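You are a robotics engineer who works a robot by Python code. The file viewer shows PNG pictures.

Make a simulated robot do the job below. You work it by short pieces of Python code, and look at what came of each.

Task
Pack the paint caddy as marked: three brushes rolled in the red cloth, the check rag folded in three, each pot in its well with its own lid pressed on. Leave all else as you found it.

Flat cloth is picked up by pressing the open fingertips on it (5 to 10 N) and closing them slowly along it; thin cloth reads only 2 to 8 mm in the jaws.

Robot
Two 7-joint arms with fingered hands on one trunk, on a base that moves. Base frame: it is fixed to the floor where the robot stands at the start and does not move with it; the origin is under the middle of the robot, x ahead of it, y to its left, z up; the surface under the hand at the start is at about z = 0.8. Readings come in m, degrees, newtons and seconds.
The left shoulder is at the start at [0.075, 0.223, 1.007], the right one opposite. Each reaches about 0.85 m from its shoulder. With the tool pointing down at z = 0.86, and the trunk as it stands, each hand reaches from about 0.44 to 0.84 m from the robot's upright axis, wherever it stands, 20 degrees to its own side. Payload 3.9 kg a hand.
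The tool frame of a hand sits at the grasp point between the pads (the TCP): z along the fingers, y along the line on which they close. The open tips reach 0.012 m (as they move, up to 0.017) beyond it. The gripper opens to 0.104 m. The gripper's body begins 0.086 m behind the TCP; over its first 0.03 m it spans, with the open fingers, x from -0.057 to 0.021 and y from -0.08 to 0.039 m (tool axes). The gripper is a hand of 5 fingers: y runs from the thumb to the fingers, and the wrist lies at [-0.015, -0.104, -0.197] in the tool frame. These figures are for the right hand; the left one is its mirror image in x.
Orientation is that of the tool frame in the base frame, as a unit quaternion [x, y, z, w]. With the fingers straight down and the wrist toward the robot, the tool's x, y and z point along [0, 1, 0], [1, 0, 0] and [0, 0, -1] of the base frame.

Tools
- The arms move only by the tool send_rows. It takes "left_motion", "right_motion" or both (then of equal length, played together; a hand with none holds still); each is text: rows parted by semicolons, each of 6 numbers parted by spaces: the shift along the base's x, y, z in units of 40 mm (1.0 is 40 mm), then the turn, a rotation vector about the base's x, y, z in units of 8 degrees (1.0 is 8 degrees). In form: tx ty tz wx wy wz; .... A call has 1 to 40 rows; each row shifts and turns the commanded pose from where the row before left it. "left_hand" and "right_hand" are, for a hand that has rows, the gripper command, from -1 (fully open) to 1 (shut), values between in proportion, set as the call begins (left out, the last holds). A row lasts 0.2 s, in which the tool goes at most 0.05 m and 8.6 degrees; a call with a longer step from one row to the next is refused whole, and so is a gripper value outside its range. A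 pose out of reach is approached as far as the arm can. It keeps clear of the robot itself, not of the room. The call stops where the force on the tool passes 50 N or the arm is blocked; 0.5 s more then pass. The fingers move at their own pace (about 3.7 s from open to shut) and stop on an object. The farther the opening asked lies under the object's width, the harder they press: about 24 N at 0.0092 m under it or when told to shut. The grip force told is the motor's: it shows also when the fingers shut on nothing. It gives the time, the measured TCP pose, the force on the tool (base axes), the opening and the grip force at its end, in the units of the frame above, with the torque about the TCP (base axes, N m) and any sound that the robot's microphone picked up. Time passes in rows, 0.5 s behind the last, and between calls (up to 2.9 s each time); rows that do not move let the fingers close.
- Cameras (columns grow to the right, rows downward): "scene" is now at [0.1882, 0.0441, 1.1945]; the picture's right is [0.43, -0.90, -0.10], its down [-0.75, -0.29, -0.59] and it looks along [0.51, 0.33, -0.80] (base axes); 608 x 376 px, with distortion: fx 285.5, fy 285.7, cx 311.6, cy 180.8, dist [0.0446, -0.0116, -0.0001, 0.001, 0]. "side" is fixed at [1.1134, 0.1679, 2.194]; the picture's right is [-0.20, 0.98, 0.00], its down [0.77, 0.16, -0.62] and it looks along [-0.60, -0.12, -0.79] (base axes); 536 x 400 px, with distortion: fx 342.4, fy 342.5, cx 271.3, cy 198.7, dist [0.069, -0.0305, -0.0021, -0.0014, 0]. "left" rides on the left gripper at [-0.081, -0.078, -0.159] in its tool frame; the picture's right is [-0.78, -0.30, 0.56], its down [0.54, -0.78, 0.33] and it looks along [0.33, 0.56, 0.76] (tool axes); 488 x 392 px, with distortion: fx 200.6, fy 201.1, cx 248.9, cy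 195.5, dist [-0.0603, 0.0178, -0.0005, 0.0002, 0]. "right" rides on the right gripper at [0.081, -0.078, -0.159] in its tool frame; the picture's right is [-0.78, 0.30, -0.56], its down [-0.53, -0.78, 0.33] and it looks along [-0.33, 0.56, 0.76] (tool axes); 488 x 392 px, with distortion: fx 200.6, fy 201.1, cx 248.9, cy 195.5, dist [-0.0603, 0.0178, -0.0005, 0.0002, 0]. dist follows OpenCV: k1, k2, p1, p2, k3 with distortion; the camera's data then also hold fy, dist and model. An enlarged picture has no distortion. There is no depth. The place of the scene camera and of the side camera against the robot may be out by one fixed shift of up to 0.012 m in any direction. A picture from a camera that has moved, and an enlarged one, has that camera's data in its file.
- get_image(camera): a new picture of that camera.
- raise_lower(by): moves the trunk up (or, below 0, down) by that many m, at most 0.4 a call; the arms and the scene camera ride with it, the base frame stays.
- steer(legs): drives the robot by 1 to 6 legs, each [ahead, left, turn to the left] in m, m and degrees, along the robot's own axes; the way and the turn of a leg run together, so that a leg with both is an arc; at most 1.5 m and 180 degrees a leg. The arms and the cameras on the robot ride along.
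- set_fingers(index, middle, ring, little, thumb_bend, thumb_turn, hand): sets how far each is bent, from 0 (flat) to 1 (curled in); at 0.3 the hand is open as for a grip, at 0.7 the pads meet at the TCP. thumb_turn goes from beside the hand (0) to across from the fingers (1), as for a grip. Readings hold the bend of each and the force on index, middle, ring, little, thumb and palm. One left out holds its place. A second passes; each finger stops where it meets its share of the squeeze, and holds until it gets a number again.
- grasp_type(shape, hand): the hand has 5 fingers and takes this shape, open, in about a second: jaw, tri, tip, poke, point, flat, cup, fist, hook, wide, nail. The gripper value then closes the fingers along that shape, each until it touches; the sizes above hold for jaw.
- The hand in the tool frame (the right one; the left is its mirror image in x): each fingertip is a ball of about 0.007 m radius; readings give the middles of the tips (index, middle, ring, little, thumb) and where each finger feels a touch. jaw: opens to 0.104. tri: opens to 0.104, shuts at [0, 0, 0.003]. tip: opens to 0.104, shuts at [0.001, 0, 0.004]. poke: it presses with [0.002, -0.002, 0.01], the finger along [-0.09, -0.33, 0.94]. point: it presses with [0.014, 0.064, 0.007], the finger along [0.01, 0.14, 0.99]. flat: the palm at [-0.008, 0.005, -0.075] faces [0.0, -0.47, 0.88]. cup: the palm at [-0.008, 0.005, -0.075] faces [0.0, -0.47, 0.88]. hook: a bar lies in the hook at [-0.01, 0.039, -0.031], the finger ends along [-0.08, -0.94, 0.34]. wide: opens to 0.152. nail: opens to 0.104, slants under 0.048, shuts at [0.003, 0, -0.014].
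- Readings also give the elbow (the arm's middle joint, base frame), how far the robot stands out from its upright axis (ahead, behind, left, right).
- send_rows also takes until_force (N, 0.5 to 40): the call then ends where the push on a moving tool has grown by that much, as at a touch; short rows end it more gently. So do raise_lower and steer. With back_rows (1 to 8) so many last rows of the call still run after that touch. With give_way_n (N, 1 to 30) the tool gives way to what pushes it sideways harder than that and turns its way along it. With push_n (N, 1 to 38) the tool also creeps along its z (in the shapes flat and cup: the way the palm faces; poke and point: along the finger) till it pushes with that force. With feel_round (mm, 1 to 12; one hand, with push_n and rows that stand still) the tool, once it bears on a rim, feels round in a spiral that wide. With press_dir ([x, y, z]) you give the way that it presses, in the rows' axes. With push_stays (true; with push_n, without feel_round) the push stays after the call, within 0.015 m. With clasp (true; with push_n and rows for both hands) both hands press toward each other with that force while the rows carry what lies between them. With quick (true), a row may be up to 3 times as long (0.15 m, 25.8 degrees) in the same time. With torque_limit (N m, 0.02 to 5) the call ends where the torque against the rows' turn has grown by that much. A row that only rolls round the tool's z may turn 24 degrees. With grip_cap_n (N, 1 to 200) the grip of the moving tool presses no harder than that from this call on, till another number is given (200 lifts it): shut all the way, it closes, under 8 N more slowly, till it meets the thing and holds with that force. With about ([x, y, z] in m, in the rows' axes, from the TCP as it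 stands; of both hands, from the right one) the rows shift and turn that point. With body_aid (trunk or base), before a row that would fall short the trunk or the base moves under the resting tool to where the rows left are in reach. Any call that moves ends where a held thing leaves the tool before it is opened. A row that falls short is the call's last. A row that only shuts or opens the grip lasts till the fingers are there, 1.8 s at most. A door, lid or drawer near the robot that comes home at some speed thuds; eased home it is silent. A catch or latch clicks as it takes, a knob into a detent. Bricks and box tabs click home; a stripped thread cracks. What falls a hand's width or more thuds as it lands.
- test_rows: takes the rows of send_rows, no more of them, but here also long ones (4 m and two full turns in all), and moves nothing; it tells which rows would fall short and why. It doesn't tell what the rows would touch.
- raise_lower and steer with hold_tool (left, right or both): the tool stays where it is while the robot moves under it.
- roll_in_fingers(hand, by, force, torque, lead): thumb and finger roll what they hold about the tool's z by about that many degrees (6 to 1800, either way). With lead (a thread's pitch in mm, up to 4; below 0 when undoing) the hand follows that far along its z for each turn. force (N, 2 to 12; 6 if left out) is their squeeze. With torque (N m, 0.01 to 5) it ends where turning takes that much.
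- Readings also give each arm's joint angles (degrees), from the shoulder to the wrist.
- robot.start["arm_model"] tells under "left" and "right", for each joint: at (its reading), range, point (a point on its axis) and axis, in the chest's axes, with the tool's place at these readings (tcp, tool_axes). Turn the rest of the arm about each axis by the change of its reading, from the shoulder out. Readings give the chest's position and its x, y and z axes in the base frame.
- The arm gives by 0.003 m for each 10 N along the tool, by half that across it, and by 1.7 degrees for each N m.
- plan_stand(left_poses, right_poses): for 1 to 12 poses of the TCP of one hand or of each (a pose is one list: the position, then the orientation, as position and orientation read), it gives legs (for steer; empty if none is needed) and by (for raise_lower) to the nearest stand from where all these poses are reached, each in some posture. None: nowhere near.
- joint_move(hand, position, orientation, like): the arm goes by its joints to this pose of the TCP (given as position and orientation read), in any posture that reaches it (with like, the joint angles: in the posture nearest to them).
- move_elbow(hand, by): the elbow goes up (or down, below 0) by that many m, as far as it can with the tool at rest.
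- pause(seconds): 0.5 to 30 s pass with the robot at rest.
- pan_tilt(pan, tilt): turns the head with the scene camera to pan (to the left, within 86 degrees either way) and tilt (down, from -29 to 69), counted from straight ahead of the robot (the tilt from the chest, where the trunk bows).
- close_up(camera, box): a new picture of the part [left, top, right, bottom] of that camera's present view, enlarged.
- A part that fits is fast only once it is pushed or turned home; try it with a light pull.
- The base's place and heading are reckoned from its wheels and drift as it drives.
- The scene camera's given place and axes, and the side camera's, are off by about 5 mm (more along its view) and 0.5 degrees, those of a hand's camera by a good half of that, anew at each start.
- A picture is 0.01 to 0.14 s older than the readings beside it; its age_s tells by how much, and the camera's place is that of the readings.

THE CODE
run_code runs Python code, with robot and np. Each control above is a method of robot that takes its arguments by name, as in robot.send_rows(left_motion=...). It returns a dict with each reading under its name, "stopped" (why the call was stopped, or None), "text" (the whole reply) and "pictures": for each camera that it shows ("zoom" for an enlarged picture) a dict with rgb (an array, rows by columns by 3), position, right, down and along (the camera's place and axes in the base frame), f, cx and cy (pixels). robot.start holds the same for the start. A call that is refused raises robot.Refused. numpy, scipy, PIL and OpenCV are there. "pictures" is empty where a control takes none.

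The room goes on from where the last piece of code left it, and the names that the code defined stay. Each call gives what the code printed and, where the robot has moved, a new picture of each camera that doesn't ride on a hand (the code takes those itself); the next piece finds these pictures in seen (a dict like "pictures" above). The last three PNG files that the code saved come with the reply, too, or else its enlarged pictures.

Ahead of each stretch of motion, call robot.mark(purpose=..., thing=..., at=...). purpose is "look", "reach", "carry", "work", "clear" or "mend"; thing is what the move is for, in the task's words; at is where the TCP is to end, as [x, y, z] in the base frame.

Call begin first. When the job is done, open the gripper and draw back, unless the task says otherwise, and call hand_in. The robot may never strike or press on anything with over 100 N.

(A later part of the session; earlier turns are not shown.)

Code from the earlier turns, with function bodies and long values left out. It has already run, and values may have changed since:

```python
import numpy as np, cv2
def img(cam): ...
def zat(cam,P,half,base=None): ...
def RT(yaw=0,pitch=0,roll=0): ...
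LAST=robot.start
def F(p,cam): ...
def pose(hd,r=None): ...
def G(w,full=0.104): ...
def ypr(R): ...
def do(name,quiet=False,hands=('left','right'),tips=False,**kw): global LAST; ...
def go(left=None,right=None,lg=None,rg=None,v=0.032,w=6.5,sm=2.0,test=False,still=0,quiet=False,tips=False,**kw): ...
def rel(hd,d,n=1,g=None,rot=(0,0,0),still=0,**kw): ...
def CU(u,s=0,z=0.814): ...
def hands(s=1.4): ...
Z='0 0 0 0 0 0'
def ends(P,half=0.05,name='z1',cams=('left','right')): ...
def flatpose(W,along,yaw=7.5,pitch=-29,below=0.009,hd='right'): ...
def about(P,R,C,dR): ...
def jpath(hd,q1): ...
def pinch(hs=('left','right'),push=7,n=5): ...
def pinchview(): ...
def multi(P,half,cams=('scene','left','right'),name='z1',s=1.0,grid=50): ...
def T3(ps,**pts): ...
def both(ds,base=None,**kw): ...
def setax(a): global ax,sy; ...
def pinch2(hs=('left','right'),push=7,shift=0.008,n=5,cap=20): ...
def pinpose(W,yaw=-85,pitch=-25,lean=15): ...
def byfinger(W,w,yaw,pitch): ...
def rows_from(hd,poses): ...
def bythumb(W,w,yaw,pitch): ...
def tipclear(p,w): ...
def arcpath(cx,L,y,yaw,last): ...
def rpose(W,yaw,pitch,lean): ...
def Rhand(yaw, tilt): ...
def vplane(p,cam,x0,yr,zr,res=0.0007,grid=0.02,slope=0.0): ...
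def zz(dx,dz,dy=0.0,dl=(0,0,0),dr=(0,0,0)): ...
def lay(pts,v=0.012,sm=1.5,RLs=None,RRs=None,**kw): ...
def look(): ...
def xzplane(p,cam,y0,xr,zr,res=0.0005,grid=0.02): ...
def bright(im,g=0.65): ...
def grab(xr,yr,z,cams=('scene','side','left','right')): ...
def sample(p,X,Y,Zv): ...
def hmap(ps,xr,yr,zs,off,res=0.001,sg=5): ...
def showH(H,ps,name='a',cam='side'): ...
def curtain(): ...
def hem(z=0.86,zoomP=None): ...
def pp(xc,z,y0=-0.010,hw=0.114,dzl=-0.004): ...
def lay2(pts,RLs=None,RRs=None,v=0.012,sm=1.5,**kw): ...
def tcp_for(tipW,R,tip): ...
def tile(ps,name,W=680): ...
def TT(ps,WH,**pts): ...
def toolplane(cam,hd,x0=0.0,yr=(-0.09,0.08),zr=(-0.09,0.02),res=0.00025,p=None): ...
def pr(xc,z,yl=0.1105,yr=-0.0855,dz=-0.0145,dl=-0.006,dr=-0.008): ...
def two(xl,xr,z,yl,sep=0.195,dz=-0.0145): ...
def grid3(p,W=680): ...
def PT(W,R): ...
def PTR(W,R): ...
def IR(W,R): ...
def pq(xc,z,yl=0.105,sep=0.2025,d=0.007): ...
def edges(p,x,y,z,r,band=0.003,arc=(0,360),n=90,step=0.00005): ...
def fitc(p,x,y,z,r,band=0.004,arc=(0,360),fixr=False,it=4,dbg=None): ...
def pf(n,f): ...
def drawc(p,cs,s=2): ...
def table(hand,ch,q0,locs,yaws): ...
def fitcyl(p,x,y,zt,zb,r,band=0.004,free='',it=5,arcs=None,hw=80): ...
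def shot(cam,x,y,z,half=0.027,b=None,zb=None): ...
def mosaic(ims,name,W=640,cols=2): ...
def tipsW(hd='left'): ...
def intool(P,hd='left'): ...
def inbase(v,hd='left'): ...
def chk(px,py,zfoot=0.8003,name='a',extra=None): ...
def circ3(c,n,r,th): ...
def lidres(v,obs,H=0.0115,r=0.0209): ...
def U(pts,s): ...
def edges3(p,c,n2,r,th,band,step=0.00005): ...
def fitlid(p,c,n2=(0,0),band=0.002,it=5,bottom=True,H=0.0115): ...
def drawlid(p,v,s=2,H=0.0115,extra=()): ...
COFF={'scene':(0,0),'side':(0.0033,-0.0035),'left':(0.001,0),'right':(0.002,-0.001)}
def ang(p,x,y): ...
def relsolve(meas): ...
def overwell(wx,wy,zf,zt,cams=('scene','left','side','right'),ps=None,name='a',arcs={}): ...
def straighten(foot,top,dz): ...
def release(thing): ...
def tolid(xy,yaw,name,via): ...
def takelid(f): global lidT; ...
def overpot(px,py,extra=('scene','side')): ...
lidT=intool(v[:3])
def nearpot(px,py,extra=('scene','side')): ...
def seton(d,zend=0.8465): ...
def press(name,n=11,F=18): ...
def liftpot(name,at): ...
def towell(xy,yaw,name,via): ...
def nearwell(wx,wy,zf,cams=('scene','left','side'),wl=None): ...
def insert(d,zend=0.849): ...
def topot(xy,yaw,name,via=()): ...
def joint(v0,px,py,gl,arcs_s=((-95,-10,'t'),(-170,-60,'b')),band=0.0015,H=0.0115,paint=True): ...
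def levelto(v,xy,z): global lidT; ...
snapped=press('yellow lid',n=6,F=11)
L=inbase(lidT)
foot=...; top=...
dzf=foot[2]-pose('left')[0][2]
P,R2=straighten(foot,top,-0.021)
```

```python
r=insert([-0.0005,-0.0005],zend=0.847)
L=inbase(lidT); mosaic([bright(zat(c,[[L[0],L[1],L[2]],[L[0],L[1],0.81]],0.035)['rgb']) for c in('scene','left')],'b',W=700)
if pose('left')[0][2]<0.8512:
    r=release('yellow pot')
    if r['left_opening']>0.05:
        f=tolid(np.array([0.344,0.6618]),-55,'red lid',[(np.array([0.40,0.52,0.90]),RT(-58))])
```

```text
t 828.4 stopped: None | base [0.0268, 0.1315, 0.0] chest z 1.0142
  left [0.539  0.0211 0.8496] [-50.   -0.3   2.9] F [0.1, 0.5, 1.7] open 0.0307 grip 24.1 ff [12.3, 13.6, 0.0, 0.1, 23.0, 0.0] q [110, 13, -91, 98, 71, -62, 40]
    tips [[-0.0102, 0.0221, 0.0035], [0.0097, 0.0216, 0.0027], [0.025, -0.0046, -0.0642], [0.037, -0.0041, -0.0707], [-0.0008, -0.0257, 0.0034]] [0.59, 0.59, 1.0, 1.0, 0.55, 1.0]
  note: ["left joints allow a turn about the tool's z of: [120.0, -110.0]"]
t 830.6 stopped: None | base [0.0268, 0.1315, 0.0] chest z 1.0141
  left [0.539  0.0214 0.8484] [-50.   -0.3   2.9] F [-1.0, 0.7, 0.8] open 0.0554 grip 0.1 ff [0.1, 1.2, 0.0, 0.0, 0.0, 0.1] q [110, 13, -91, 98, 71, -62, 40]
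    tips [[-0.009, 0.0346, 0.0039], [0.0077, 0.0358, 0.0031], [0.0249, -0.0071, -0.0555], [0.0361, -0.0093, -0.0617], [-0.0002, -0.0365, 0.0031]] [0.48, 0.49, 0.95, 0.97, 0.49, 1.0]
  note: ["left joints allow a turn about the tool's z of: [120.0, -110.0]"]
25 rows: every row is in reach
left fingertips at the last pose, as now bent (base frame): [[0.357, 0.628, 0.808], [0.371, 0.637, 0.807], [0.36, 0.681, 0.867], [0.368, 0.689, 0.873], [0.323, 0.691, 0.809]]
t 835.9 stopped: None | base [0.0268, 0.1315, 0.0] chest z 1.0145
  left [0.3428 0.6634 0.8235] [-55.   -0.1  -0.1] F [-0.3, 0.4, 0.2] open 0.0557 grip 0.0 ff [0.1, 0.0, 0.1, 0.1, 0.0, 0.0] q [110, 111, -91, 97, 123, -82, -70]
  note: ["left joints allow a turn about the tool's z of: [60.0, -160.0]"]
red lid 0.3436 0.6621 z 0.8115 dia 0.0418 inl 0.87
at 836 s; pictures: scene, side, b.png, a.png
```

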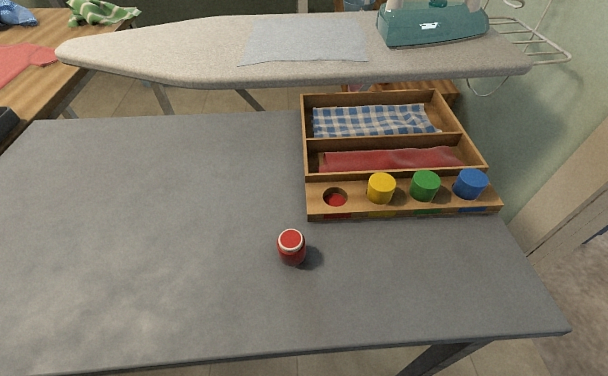

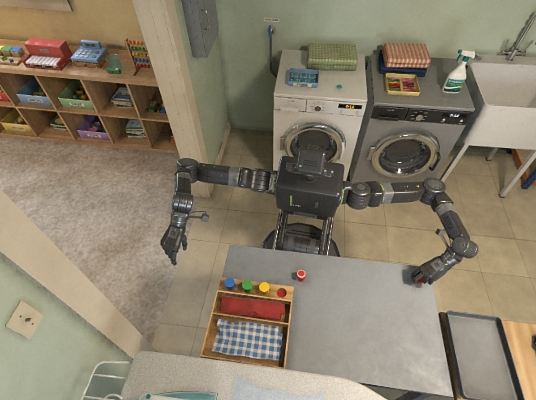

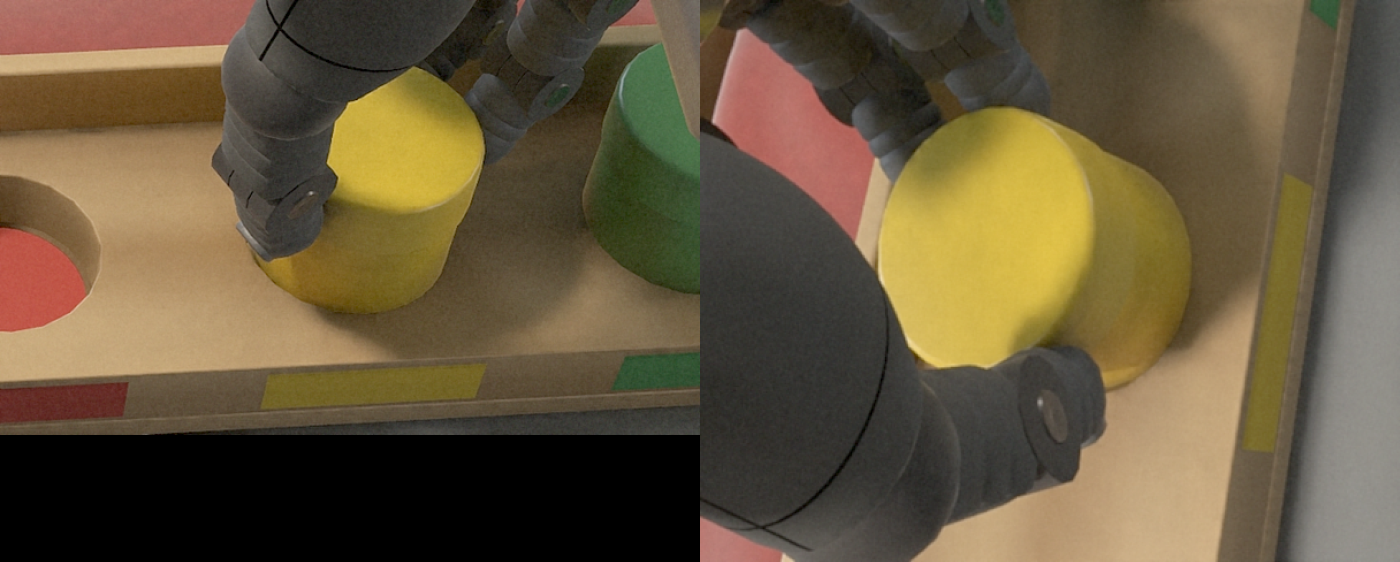

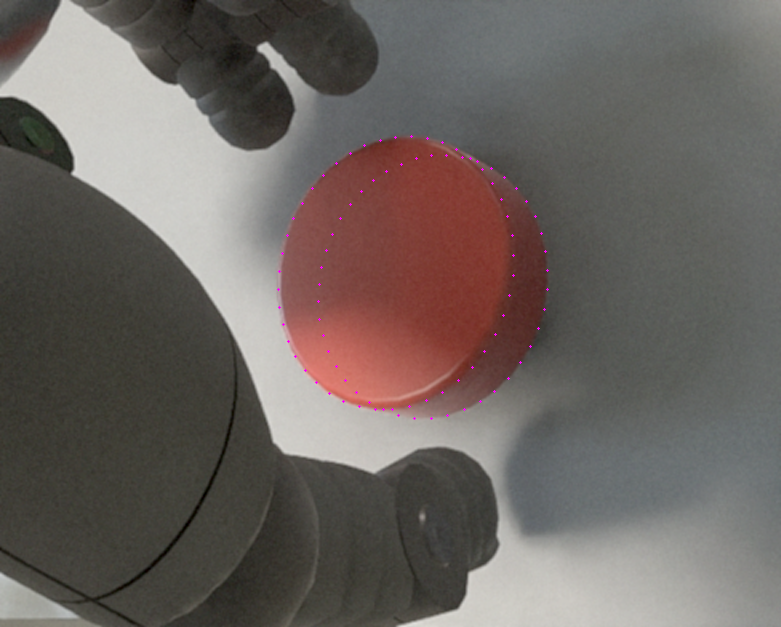

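```python
ok=takelid(f)
if ok and topot(np.array([0.4437,0.1632]),-75,'red lid'):
    f,v,g,h=overpot(0.4437,0.1632)
```

```text
t 838.0 stopped: None | base [0.0268, 0.1315, 0.0] chest z 1.0145
  left [0.3441 0.6603 0.8117] [-55.   -0.1  -0.1] F [0.3, 0.7, 1.6] open 0.0556 grip 0.0 ff [0.0, 1.5, 0.0, 0.0, 0.1, 0.1] q [109, 111, -93, 98, 123, -79, -70]
  note: ["left joints allow a turn about the tool's z of: [70.0, -160.0]"]
t 840.0 stopped: None | base [0.0268, 0.1315, 0.0] chest z 1.0145
  left [0.3443 0.6605 0.812 ] [-55.   -0.   -0.3] F [-0.2, 0.1, 0.6] open 0.0321 grip 24.1 ff [11.3, 10.9, 0.0, 0.0, 21.8, 0.0] q [109, 111, -93, 98, 123, -79, -70]
    tips [[-0.0093, 0.0227, 0.0044], [0.0079, 0.0234, 0.0028], [0.0257, -0.007, -0.0629], [0.036, -0.0071, -0.0692], [-0.0003, -0.0267, 0.0035]] [0.58, 0.58, 1.0, 1.0, 0.55, 1.0]
  note: ["left joints allow a turn about the tool's z of: [70.0, -160.0]"]
lid held 0.3439 0.6609 z 0.8115 dia 0.0418 inl 0.71
lidT [-0.0001 -0.0006  0.0005]
20 rows: every row is in reach
left fingertips at the last pose, as now bent (base frame): [[0.44, 0.138, 0.831], [0.458, 0.142, 0.832], [0.466, 0.175, 0.898], [0.477, 0.178, 0.904], [0.437, 0.187, 0.832]]
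t 844.7 stopped: None | base [0.0268, 0.1315, 0.0] chest z 1.0126
  left [0.4438 0.1629 0.8831] [-74.8   0.5   0.1] F [-0.2, 0.5, 0.1] open 0.0314 grip 24.1 ff [12.7, 11.3, 0.0, 0.0, 23.4, 0.0] q [112, 42, -84, 121, 98, -60, 6]
    tips [[-0.0093, 0.0227, 0.0044], [0.0079, 0.0234, 0.0028], [0.0251, -0.0039, -0.0662], [0.0376, -0.0065, -0.0696], [-0.0012, -0.0248, 0.0025]] [0.57, 0.58, 1.0, 1.0, 0.55, 1.0]
  note: ["left joints allow a turn about the tool's z of: [180.0, -200.0]"]
lid level 0.4432 0.1632 z 0.8826 dia 0.0418 inl 0.86
pred [0.4436 0.1634 0.8826]
lid zfree 0.4427 0.1635 z 0.8835 dia 0.0418 inl 0.84
lid [0.443  0.163  0.8822] tilt [-2.6  0. ] inl 0.77
paint 0.4443 0.1619 z 0.8415 dia 0.0292 inl 1.00
foot 0.4435 0.1622 z 0.8003 dia 0.0400 inl 1.00
at 845 s; pictures: scene, side, b.png, a.png
```

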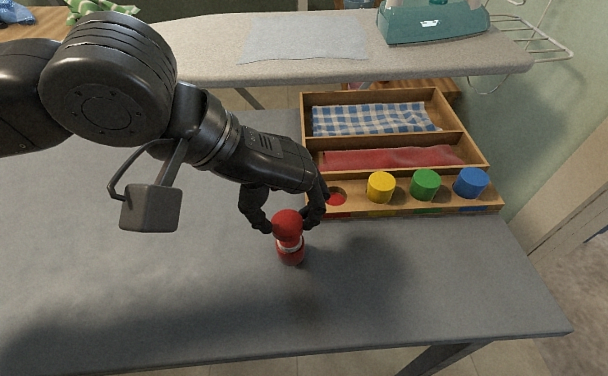

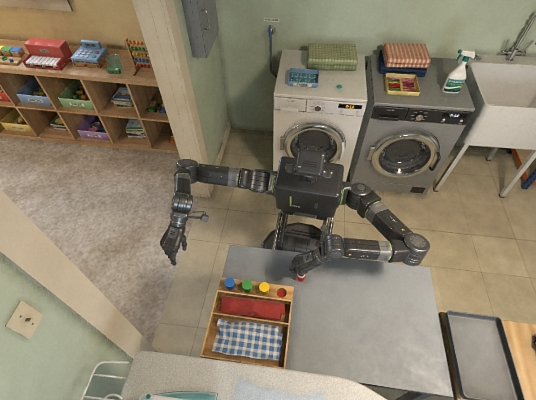

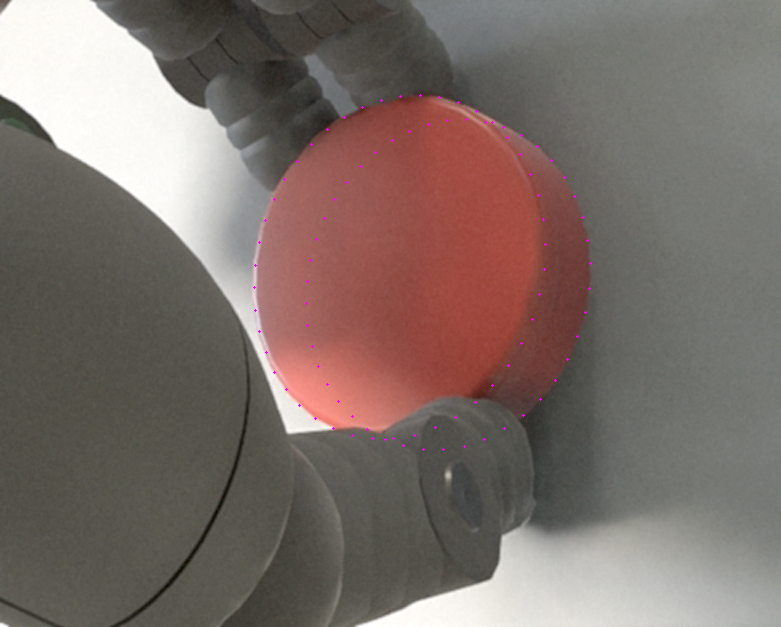

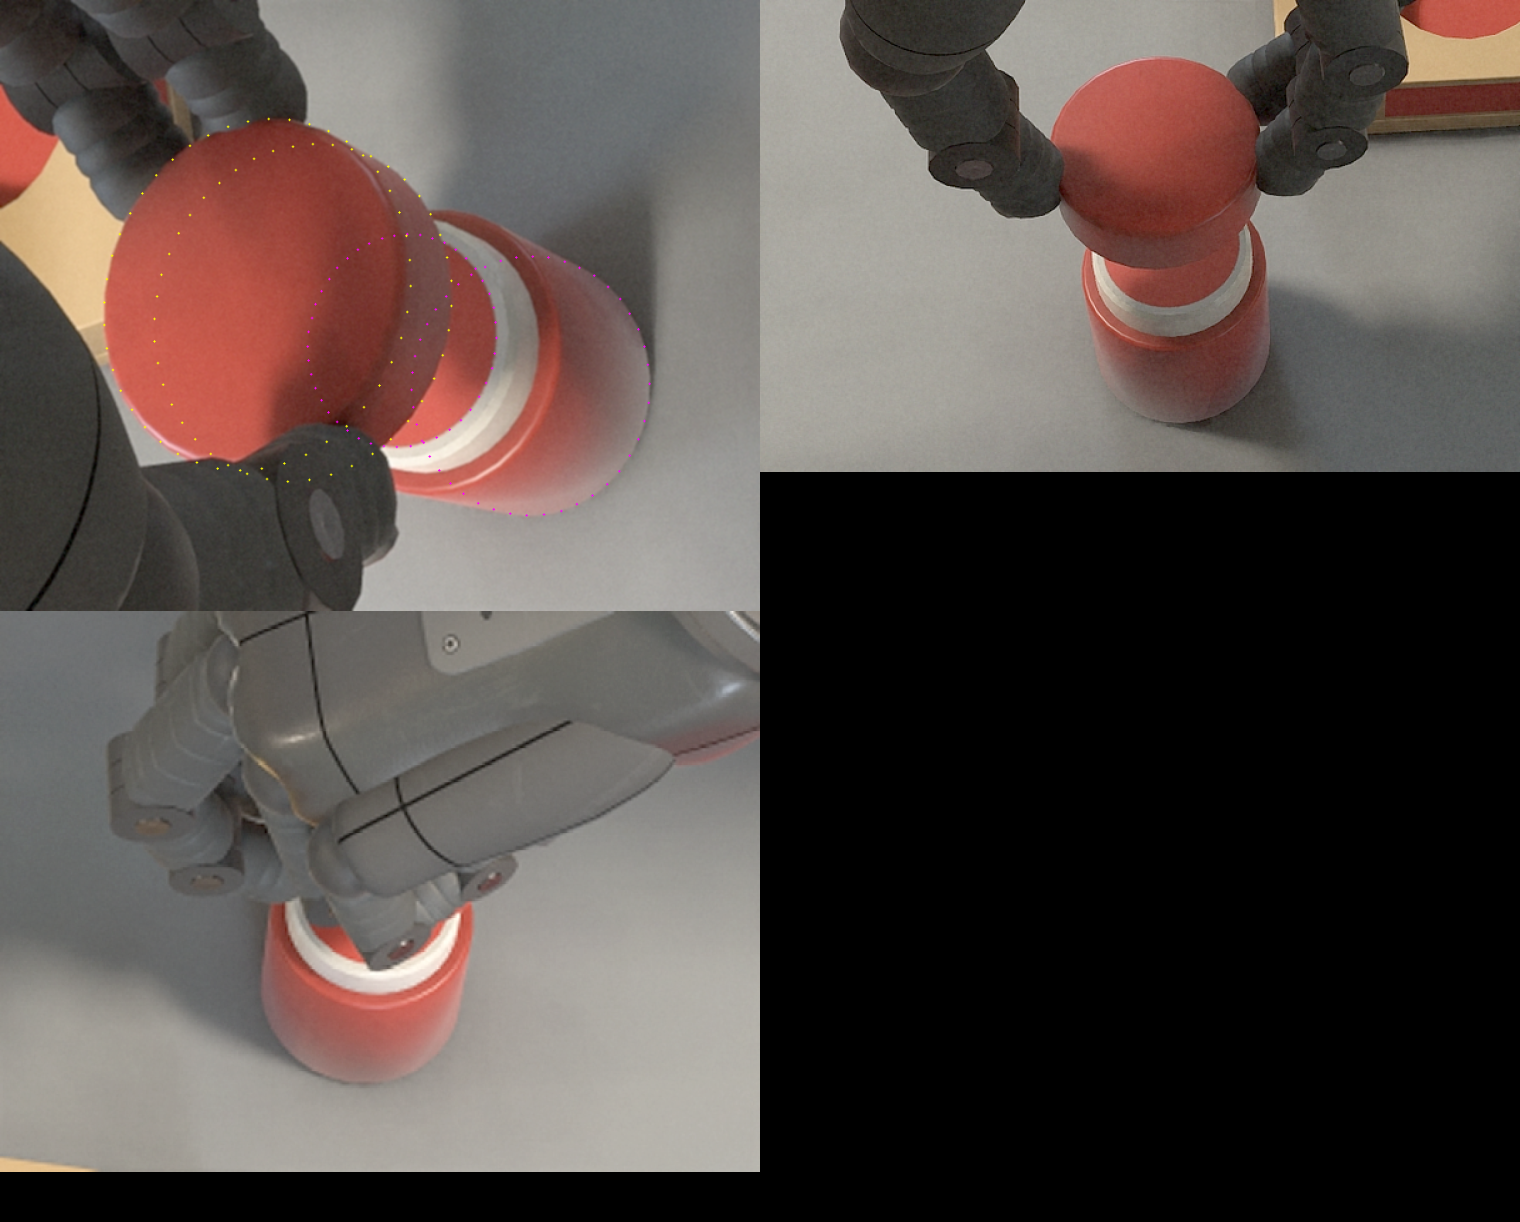

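```python
ARC=((-70,80,'t'),(110,250,'b'))
vj=joint(v,0.4437,0.1625,h,arcs_s=ARC)
if np.degrees(np.hypot(vj[3],vj[4]))<5:
    P,Rn=levelto(vj,[(g['x']+h['x'])/2,(g['y']+h['y'])/2],0.858); print(P,ypr(Rn))
    robot.mark(purpose='carry',thing='red lid',at=[P[0],P[1],0.849])
    r=go(left=[(P+[0,0,0.012],Rn),(P,Rn)],v=0.006,w=2,sm=1.5,still=1,tips=True)
    f2,v2,h2=nearpot(h['x'],h['y'])
    vj=joint(v2,0.4437,0.1625,h2,arcs_s=ARC,band=0.001)
```

```text
scene foot 0.4405 0.1637 z 0.8003 dia 0.0400 inl 0.94
scene offset [-0.003   0.0015]
joint [0.4432 0.163  0.8821] tilt [-2.2  0.5] [0.91, 0.91, 0.48, 0.92]
[0.4445683  0.16190177 0.85894779] [-74.9   1.5  -1.9]
t 846.2 stopped: None | base [0.0268, 0.1315, 0.0] chest z 1.0126
  left [0.445  0.1619 0.8593] [-74.8   1.2  -1.8] F [0.2, 0.1, 0.1] open 0.0309 grip 23.7 ff [11.7, 11.6, 0.1, 0.0, 22.9, 0.0] q [109, 42, -86, 120, 96, -59, 5]
    tips [[-0.0093, 0.0227, 0.0044], [0.0079, 0.0234, 0.0028], [0.0251, -0.0039, -0.0662], [0.0376, -0.0065, -0.0696], [-0.0001, -0.0249, 0.0031]] [0.57, 0.58, 1.0, 1.0, 0.55, 1.0]
  note: ["left joints allow a turn about the tool's z of: [180.0, -190.0]"]
lid level 0.4448 0.1623 z 0.8583 dia 0.0418 inl 0.83
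pred [0.4443 0.162  0.8583]
lid [0.4447 0.1623 0.8583] tilt [-0.7  0.4] inl 0.72
foot 0.4442 0.1623 z 0.8003 dia 0.0400 inl 1.00
scene foot 0.4405 0.1636 z 0.8003 dia 0.0400 inl 1.00
scene offset [-0.0037  0.0013]
joint [0.4448 0.1624 0.8585] tilt [0.6 1.2] [0.85, 0.89, 0.6, 0.96]
at 846 s; pictures: scene, side, a.png
```

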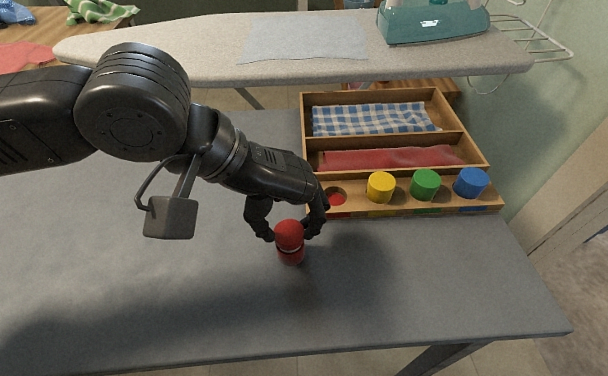

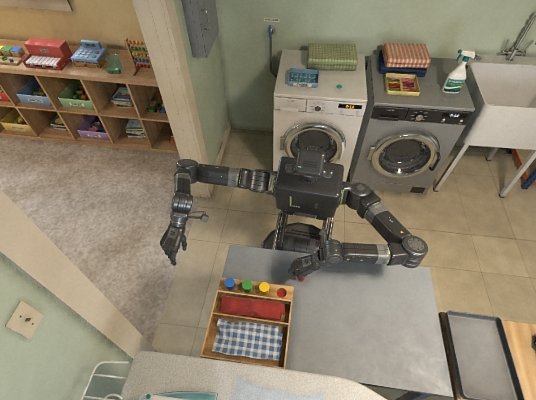

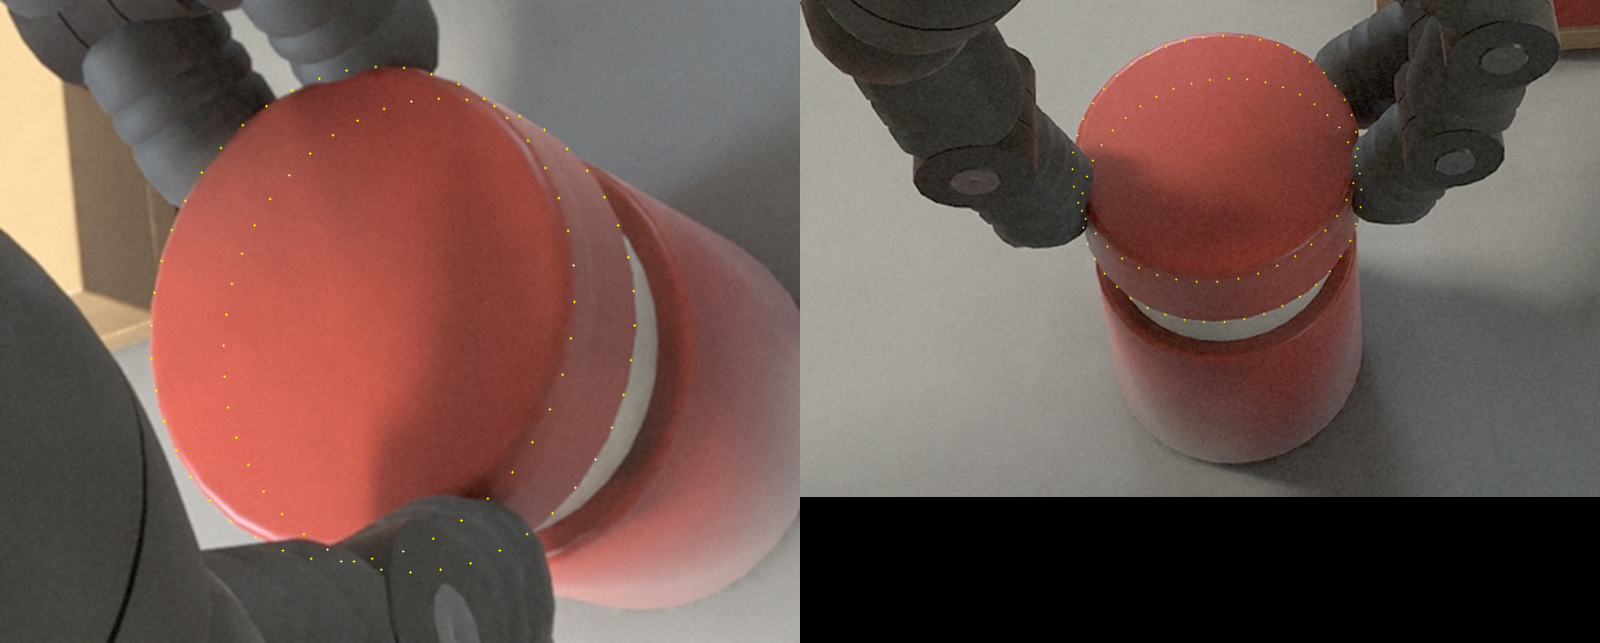

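```python
r=seton([-0.0001,-0.0001])
snapped=False
if pose('left')[0][2]<0.8506:
    snapped=press('red lid',n=14,F=21); print('snapped',snapped)
    if snapped: r=liftpot('red pot',[0.535,0.095,0.852])
L=inbase(lidT); mosaic([bright(shot('left',L[0],L[1],L[2],0.035,zb=0.80)['rgb']),bright(zat('scene',[[0.441,0.163,0.80],[0.441,0.163,0.88]],0.035)['rgb'])],'a',W=760)
```

```text
t 848.9 stopped: stopped in row 10 (left hand): the force on the tool changed by as much as was asked; the commanded pose now lies on the row's line, as far along as the tool got | base [0.0268, 0.1315, 0.0] chest z 1.0126
  left [0.4445 0.1621 0.8486] [-74.8   1.2  -1.7] F [0.2, 0.3, 1.4] open 0.0305 grip 24.3 ff [11.6, 10.9, 0.0, 0.0, 22.6, 0.1] q [108, 42, -86, 121, 95, -58, 5]
    tips [[-0.0087, 0.0233, 0.0043], [0.0088, 0.0231, 0.0039], [0.0251, -0.0039, -0.0662], [0.0376, -0.0065, -0.0696], [-0.0001, -0.0249, 0.0031]] [0.57, 0.58, 1.0, 1.0, 0.55, 1.0]
  note: ["left joints allow a turn about the tool's z of: [180.0, -190.0]", "stopped in row 10 (left hand): the force on the tool changed by as much as was asked; the commanded pose now lies on the row's line, as far along as the tool got"]
t 852.0 stopped: None | base [0.0268, 0.1315, 0.0] chest z 1.0128
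  left [0.4453 0.1605 0.8444] [-74.8   0.7  -1.5] F [0.1, 2.1, 20.0] open 0.0312 grip 23.8 ff [12.5, 11.7, 0.0, 0.0, 25.2, 0.0] q [107, 42, -87, 121, 94, -57, 5]
    tips [[-0.009, 0.0225, 0.0026], [0.0093, 0.0219, 0.0024], [0.0251, -0.0039, -0.0662], [0.0376, -0.0065, -0.0696], [-0.0015, -0.0263, 0.0022]] [0.58, 0.6, 1.0, 1.0, 0.55, 1.0]
  note: ["left joints allow a turn about the tool's z of: [180.0, -190.0]"]
snapped False
at 852 s; pictures: scene, side, a.png
```

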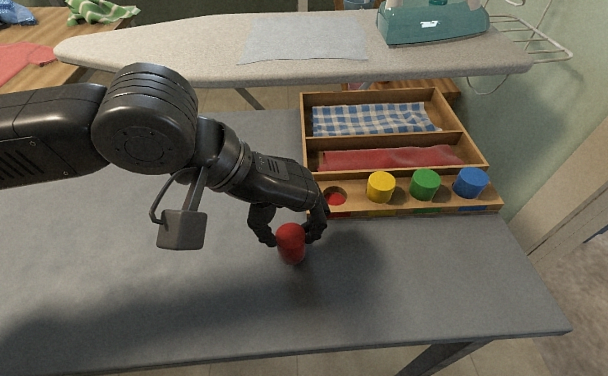

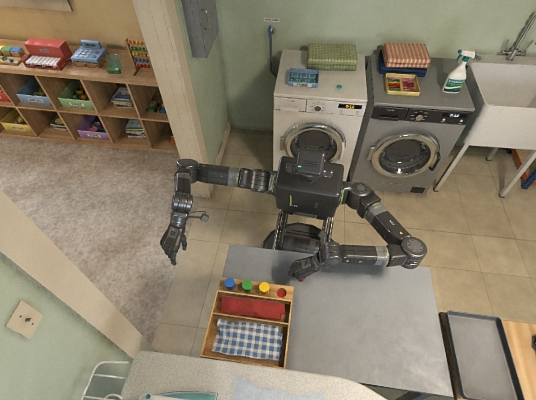

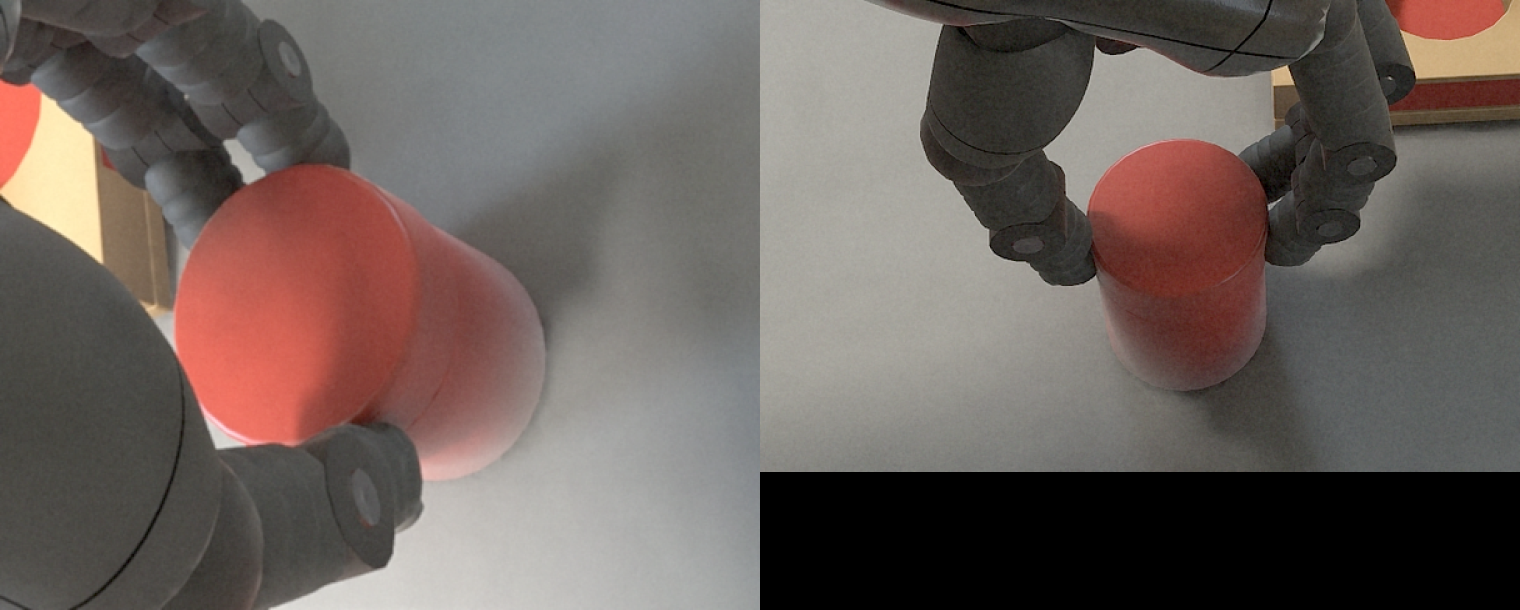

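```python
snapped=press('red lid',n=6,F=9); print('snapped',snapped)
print([l for l in LAST['text'].split('\n') if 'left_touch' in l or 'left_wrist' in l])
if snapped:
    robot.mark(purpose='carry',thing='red pot',at=[0.535,0.095,0.852])
    r=do('send_rows',left_motion='0 0 0.15 0 0 0;0 0 0.25 0 0 0;0 0 0.3 0 0 0;0 0 0.33 0 0 0;0 0 0.3 0 0 0;'+Z,hands=('left',),tips=True)
L=inbase(lidT); mosaic([bright(shot('left',L[0],L[1],L[2],0.035,zb=0.80)['rgb']),bright(zat('scene',[[0.441,0.163,0.80],[0.441,0.163,0.88]],0.035)['rgb'])],'a',W=760)
```

```text
t 853.5 stopped: None | base [0.0268, 0.1315, 0.0] chest z 1.0128
  left [0.4457 0.1606 0.8396] [-74.8   0.7  -1.5] F [0.9, 2.5, 21.4] open 0.0311 grip 23.3 ff [12.6, 11.6, 0.0, 0.1, 25.9, 0.0] q [107, 42, -87, 121, 93, -57, 5]
    tips [[-0.009, 0.0225, 0.0026], [0.0093, 0.0219, 0.0024], [0.0251, -0.0039, -0.0662], [0.0376, -0.0065, -0.0696], [0.0005, -0.0258, 0.003]] [0.58, 0.6, 1.0, 1.0, 0.55, 1.0]
  note: ["left joints allow a turn about the tool's z of: [180.0, -190.0]"]
snapped False
['left_wrist_torque: [-0.04, -0.06, 0.03]', 'left_touch: [[-0.0086, 0.0187, 0.0026], [0.0066, 0.017, 0.0027], -, -, [-0.001, -0.0202, 0.0025]]']
at 853 s; pictures: scene, side, a.png
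```

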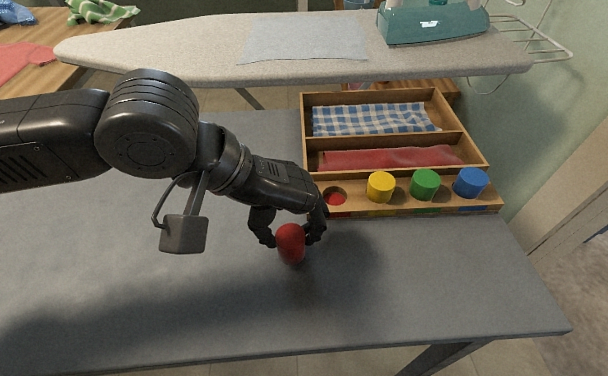

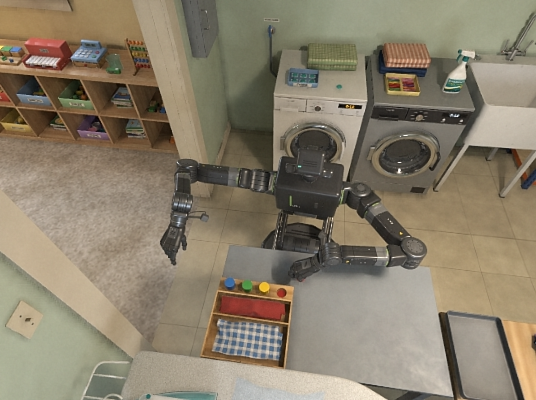

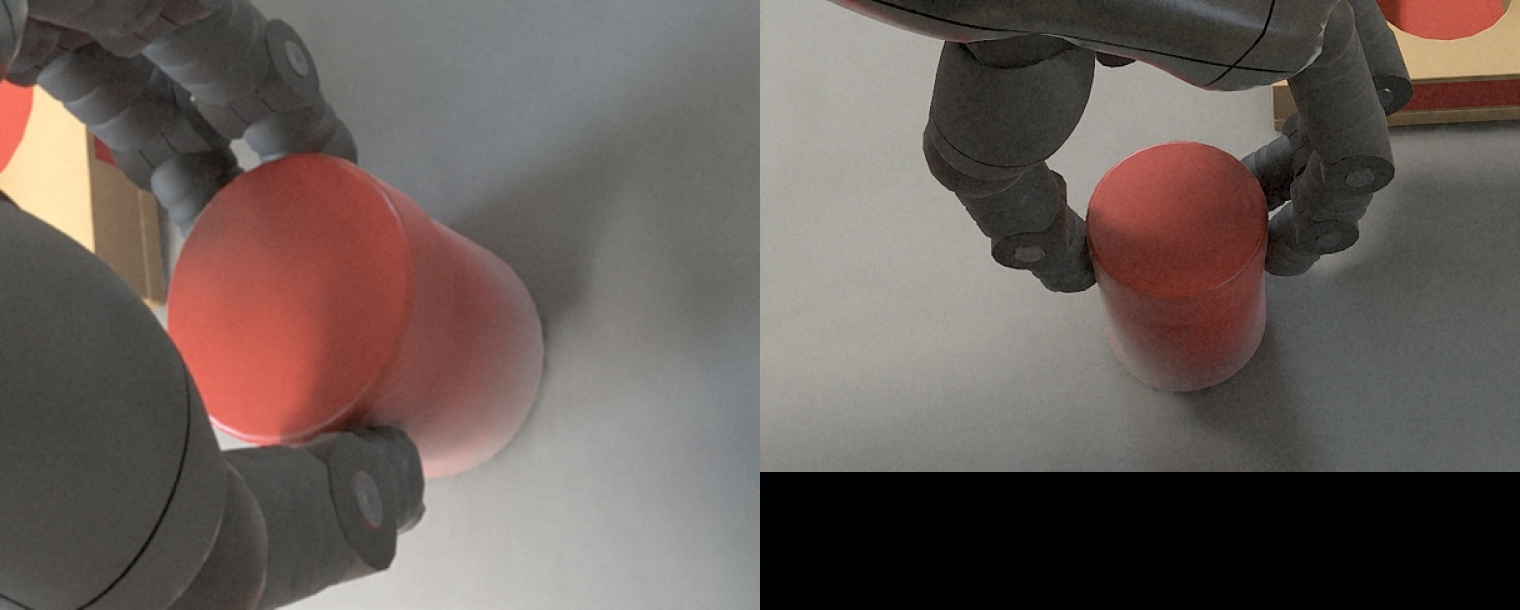

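```python
def lidheight(cam,x,y,zfoot,zt):
    p=F(zat(cam,[[x,y,zt],[x,y,zfoot]],0.024),cam); a=ang(p,x,y)
    ft=fitc(p,x,y,zfoot,0.02,0.002,arc=(a-80,a+80),fixr=True); t=fitc(p,ft['x'],ft['y'],zt,0.0209,0.002,arc=(a+180-60,a+180+60),fixr=True)
    o=np.array(p['position']); k=(np.array([t['x'],t['y']])-o[:2])/(zt-o[2]); d=np.array([ft['x']-t['x'],ft['y']-t['y']]); dz=k@d/(k@k)
    print(cam,'foot %.4f %.4f top z %.4f'%(ft['x'],ft['y'],zt+dz),'height',round(zt+dz-zfoot,4),ft['inl'].round(2),t['inl'].round(2)); return ft
ftS=lidheight('scene',0.4405,0.1637,0.8003,0.848); ftL=lidheight('left',0.4445,0.162,0.8003,0.848)
base={c:img(c) for c in('scene','side')}
def tops(cols):
    for col in cols:
        x,y=WL[col]; m=[]
        for c in('scene','side'):
            p=shot(c,x+COFF[c][0],y+COFF[c][1],0.852,0.027,base[c]); a=ang(p,x,y)
            t=fitc(p,x+COFF[c][0],y+COFF[c][1],0.852,0.0209,0.003,arc=(a+180-80,a+180+80),fixr=True); m.append((p,np.array([t['x'],t['y']]),0.852,np.array([x,y])+COFF[c]))
        print(col,*[np.round(q,4) for q in relsolve(m)])
WL={'red':(0.5341,0.0955),'yellow':(0.5383,0.0231),'green':(0.5427,-0.0494),'blue':(0.5471,-0.1221)}
tops(['yellow','green','blue'])
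```

```text
scene foot 0.4410 0.1630 top z 0.8470 height 0.0467 1.0 0.81
left foot 0.4443 0.1617 top z 0.8475 height 0.0472 0.96 0.81
yellow [-7.000e-04 -7.000e-04  8.518e-01] [ 0.  0. -0. -0.]
green [1.00e-04 1.00e-03 8.52e-01] [ 0.      0.0001 -0.     -0.0001]
blue [-4.000e-04 -6.000e-04  8.522e-01] [ 0.0001  0.0002 -0.0001 -0.0002]
at 853 s; pictures: 2865_zoom.png, 2866_zoom.png, 2867_zoom.png
```

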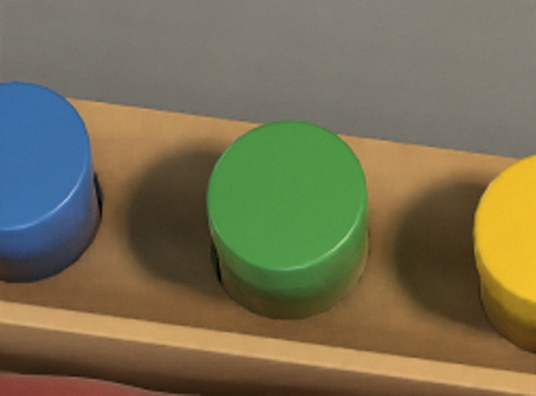

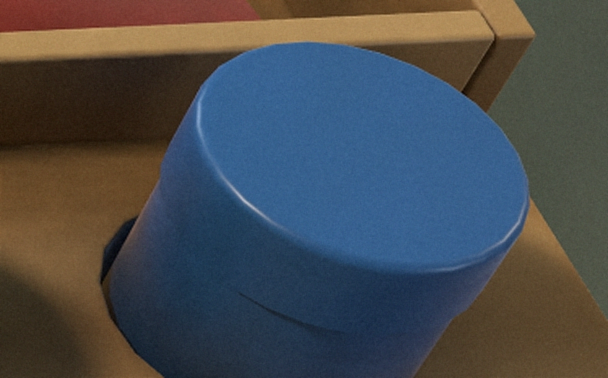

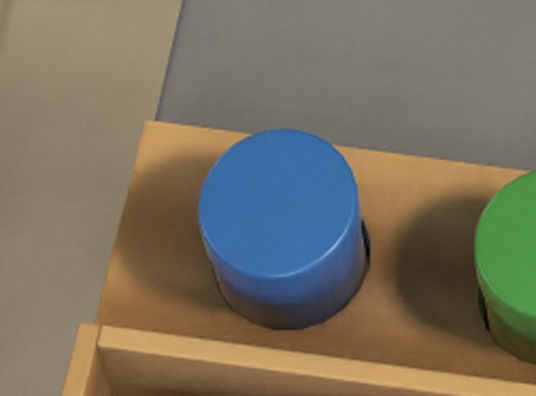

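```python
robot.mark(purpose='mend',thing='red lid',at=[0.4447,0.1616,0.866])
r=do('send_rows',left_motion='0 0 0.1 0 0 0;0 0 0.09 0 0 0;0 0 0.05 0 0 0;'+Z+';0 0 0.1 0 0 0;0 0 0.2 0 0 0;0 0 0.22 0 0 0;0 0 0.17 0 0 0',left_hand=G(0.05),hands=('left',),tips=True)
ftS=lidheight('scene',0.441,0.163,0.8003,0.848); ftL=lidheight('left',0.4443,0.1617,0.8003,0.848)
mosaic([bright(shot('left',0.4443,0.1617,0.85,0.035,zb=0.80)['rgb']),bright(zat('scene',[[0.441,0.163,0.80],[0.441,0.163,0.88]],0.035)['rgb'])],'a',W=760)
```

```text
t 855.5 stopped: None | base [0.0268, 0.1315, 0.0] chest z 1.0126
  left [0.4442 0.161  0.8657] [-74.8   1.3  -1.8] F [-0.3, 0.4, 0.2] open 0.0501 grip 0.1 ff [0.1, 0.0, 0.1, 0.0, 0.0, 0.0] q [109, 41, -84, 120, 97, -60, 6]
    tips [[-0.0091, 0.0322, 0.0034], [0.0098, 0.0318, 0.0041], [0.0238, -0.0066, -0.0556], [0.0359, -0.0074, -0.0623], [0.0002, -0.0335, 0.0029]] [0.51, 0.51, 0.95, 0.96, 0.5, 1.0]
  note: ["left joints allow a turn about the tool's z of: [180.0, -190.0]"]
scene foot 0.4394 0.1630 top z 0.8480 height 0.0477 1.0 0.67
left foot 0.4426 0.1618 top z 0.8480 height 0.0477 1.0 1.0
at 855 s; pictures: scene, side, a.png
```

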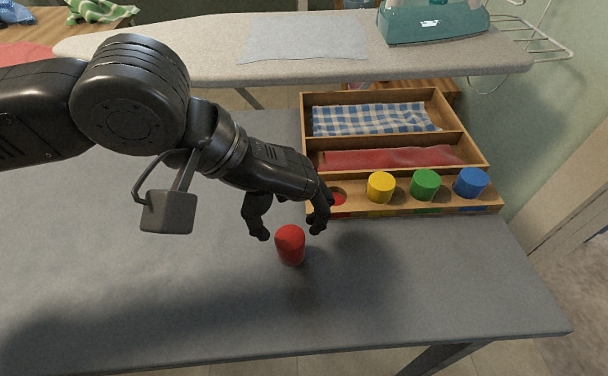

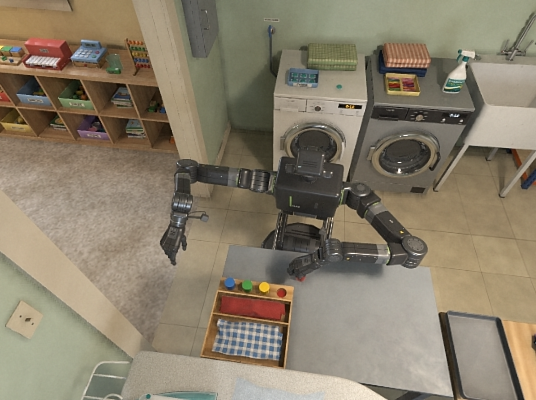

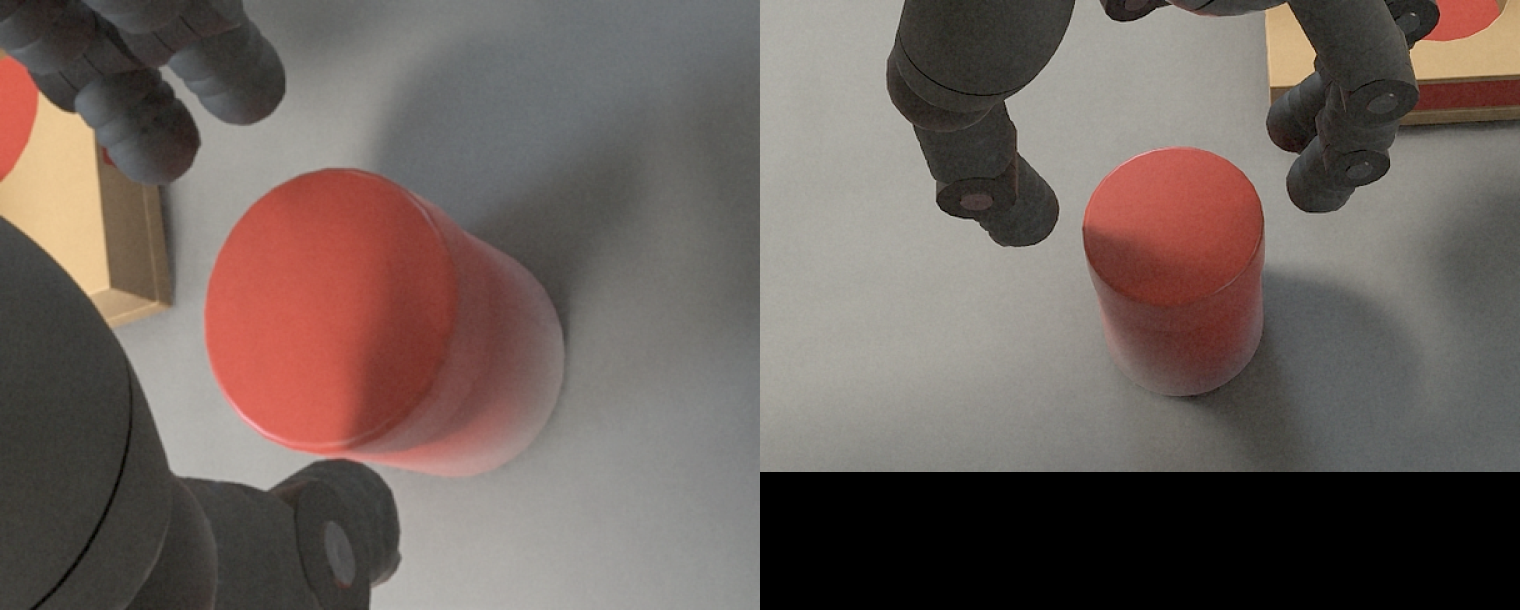

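```python
Rv=RT(-75); P=np.array([0.4426,0.1618,0.866])-Rv.apply([0,0.002,0])
robot.mark(purpose='work',thing='red lid',at=[P[0],P[1],0.857])
r=go(left=[(P,Rv)],lg=G(0.002),v=0.001,w=0.6,sm=1,still=5,tips=True,grip_cap_n=10)
print(tipsW())
if r['left_opening']<0.008:
    r=do('send_rows',left_motion=';'.join(['0 0 -0.05 0 0 0']*3+['0 0 -0.03 0 0 0']*17),until_force=29,hands=('left',),tips=True)
    print([l for l in LAST['text'].split('\n') if 'left_touch' in l or 'left_wrist' in l])
    mosaic([bright(shot('left',0.4426,0.1618,0.85,0.035,zb=0.80)['rgb']),bright(zat('scene',[[0.441,0.163,0.80],[0.441,0.163,0.88]],0.035)['rgb'])],'a',W=760)
```

```text
t 857.9 stopped: None | base [0.0268, 0.1315, 0.0] chest z 1.0126
  left [0.4428 0.1643 0.8662] [-74.9   0.3   0. ] F [-0.1, 0.2, 0.4] open 0.0 grip 0.1 ff [0.1, 0.0, 0.1, 0.0, 0.0, 0.0] q [109, 43, -84, 122, 95, -59, 6]
    tips [[-0.0095, 0.0062, 0.0045], [0.0094, 0.0032, 0.0043], [0.0238, -0.0066, -0.0556], [0.0359, -0.0074, -0.0623], [-0.0001, -0.0079, 0.0026]] [0.7, 0.71, 0.95, 0.96, 0.69, 1.0]
  note: ["left joints allow a turn about the tool's z of: [180.0, -190.0]"]
[[0.4352 0.1559 0.8617]
 [0.4527 0.1637 0.8619]
 [0.4641 0.1765 0.9219]
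 [0.4756 0.1804 0.9286]
 [0.4406 0.1719 0.8636]]
t 861.6 stopped: stopped in row 16 (left hand): the force on the tool changed by as much as was asked; the commanded pose now lies on the row's line, as far along as the tool got | base [0.0269, 0.1314, 0.0] chest z 1.0126
  left [0.444  0.163  0.8602] [-74.8  -0.3   0.3] F [0.6, -0.1, 2.5] open 0.0 grip 9.6 ff [0.1, 0.0, 0.1, 0.1, 0.1, 0.0] q [108, 43, -85, 123, 94, -58, 6]
    tips [[-0.0079, 0.0036, 0.0026], [0.0087, 0.0016, 0.0026], [0.0258, -0.0038, -0.0649], [0.0375, -0.0056, -0.0718], [0.0001, -0.0034, 0.002]] [0.71, 0.71, 1.0, 1.0, 0.72, 1.0]
  note: ["left joints allow a turn about the tool's z of: [180.0, -190.0]", 'heard: snap', "stopped in row 16 (left hand): the force on the tool changed by as much as was asked; the commanded pose now lies on the row's line, as far along as the tool got"]
['left_wrist_torque: [-0.07, -0.03, 0.02]']
at 862 s; pictures: scene, side, a.png
```

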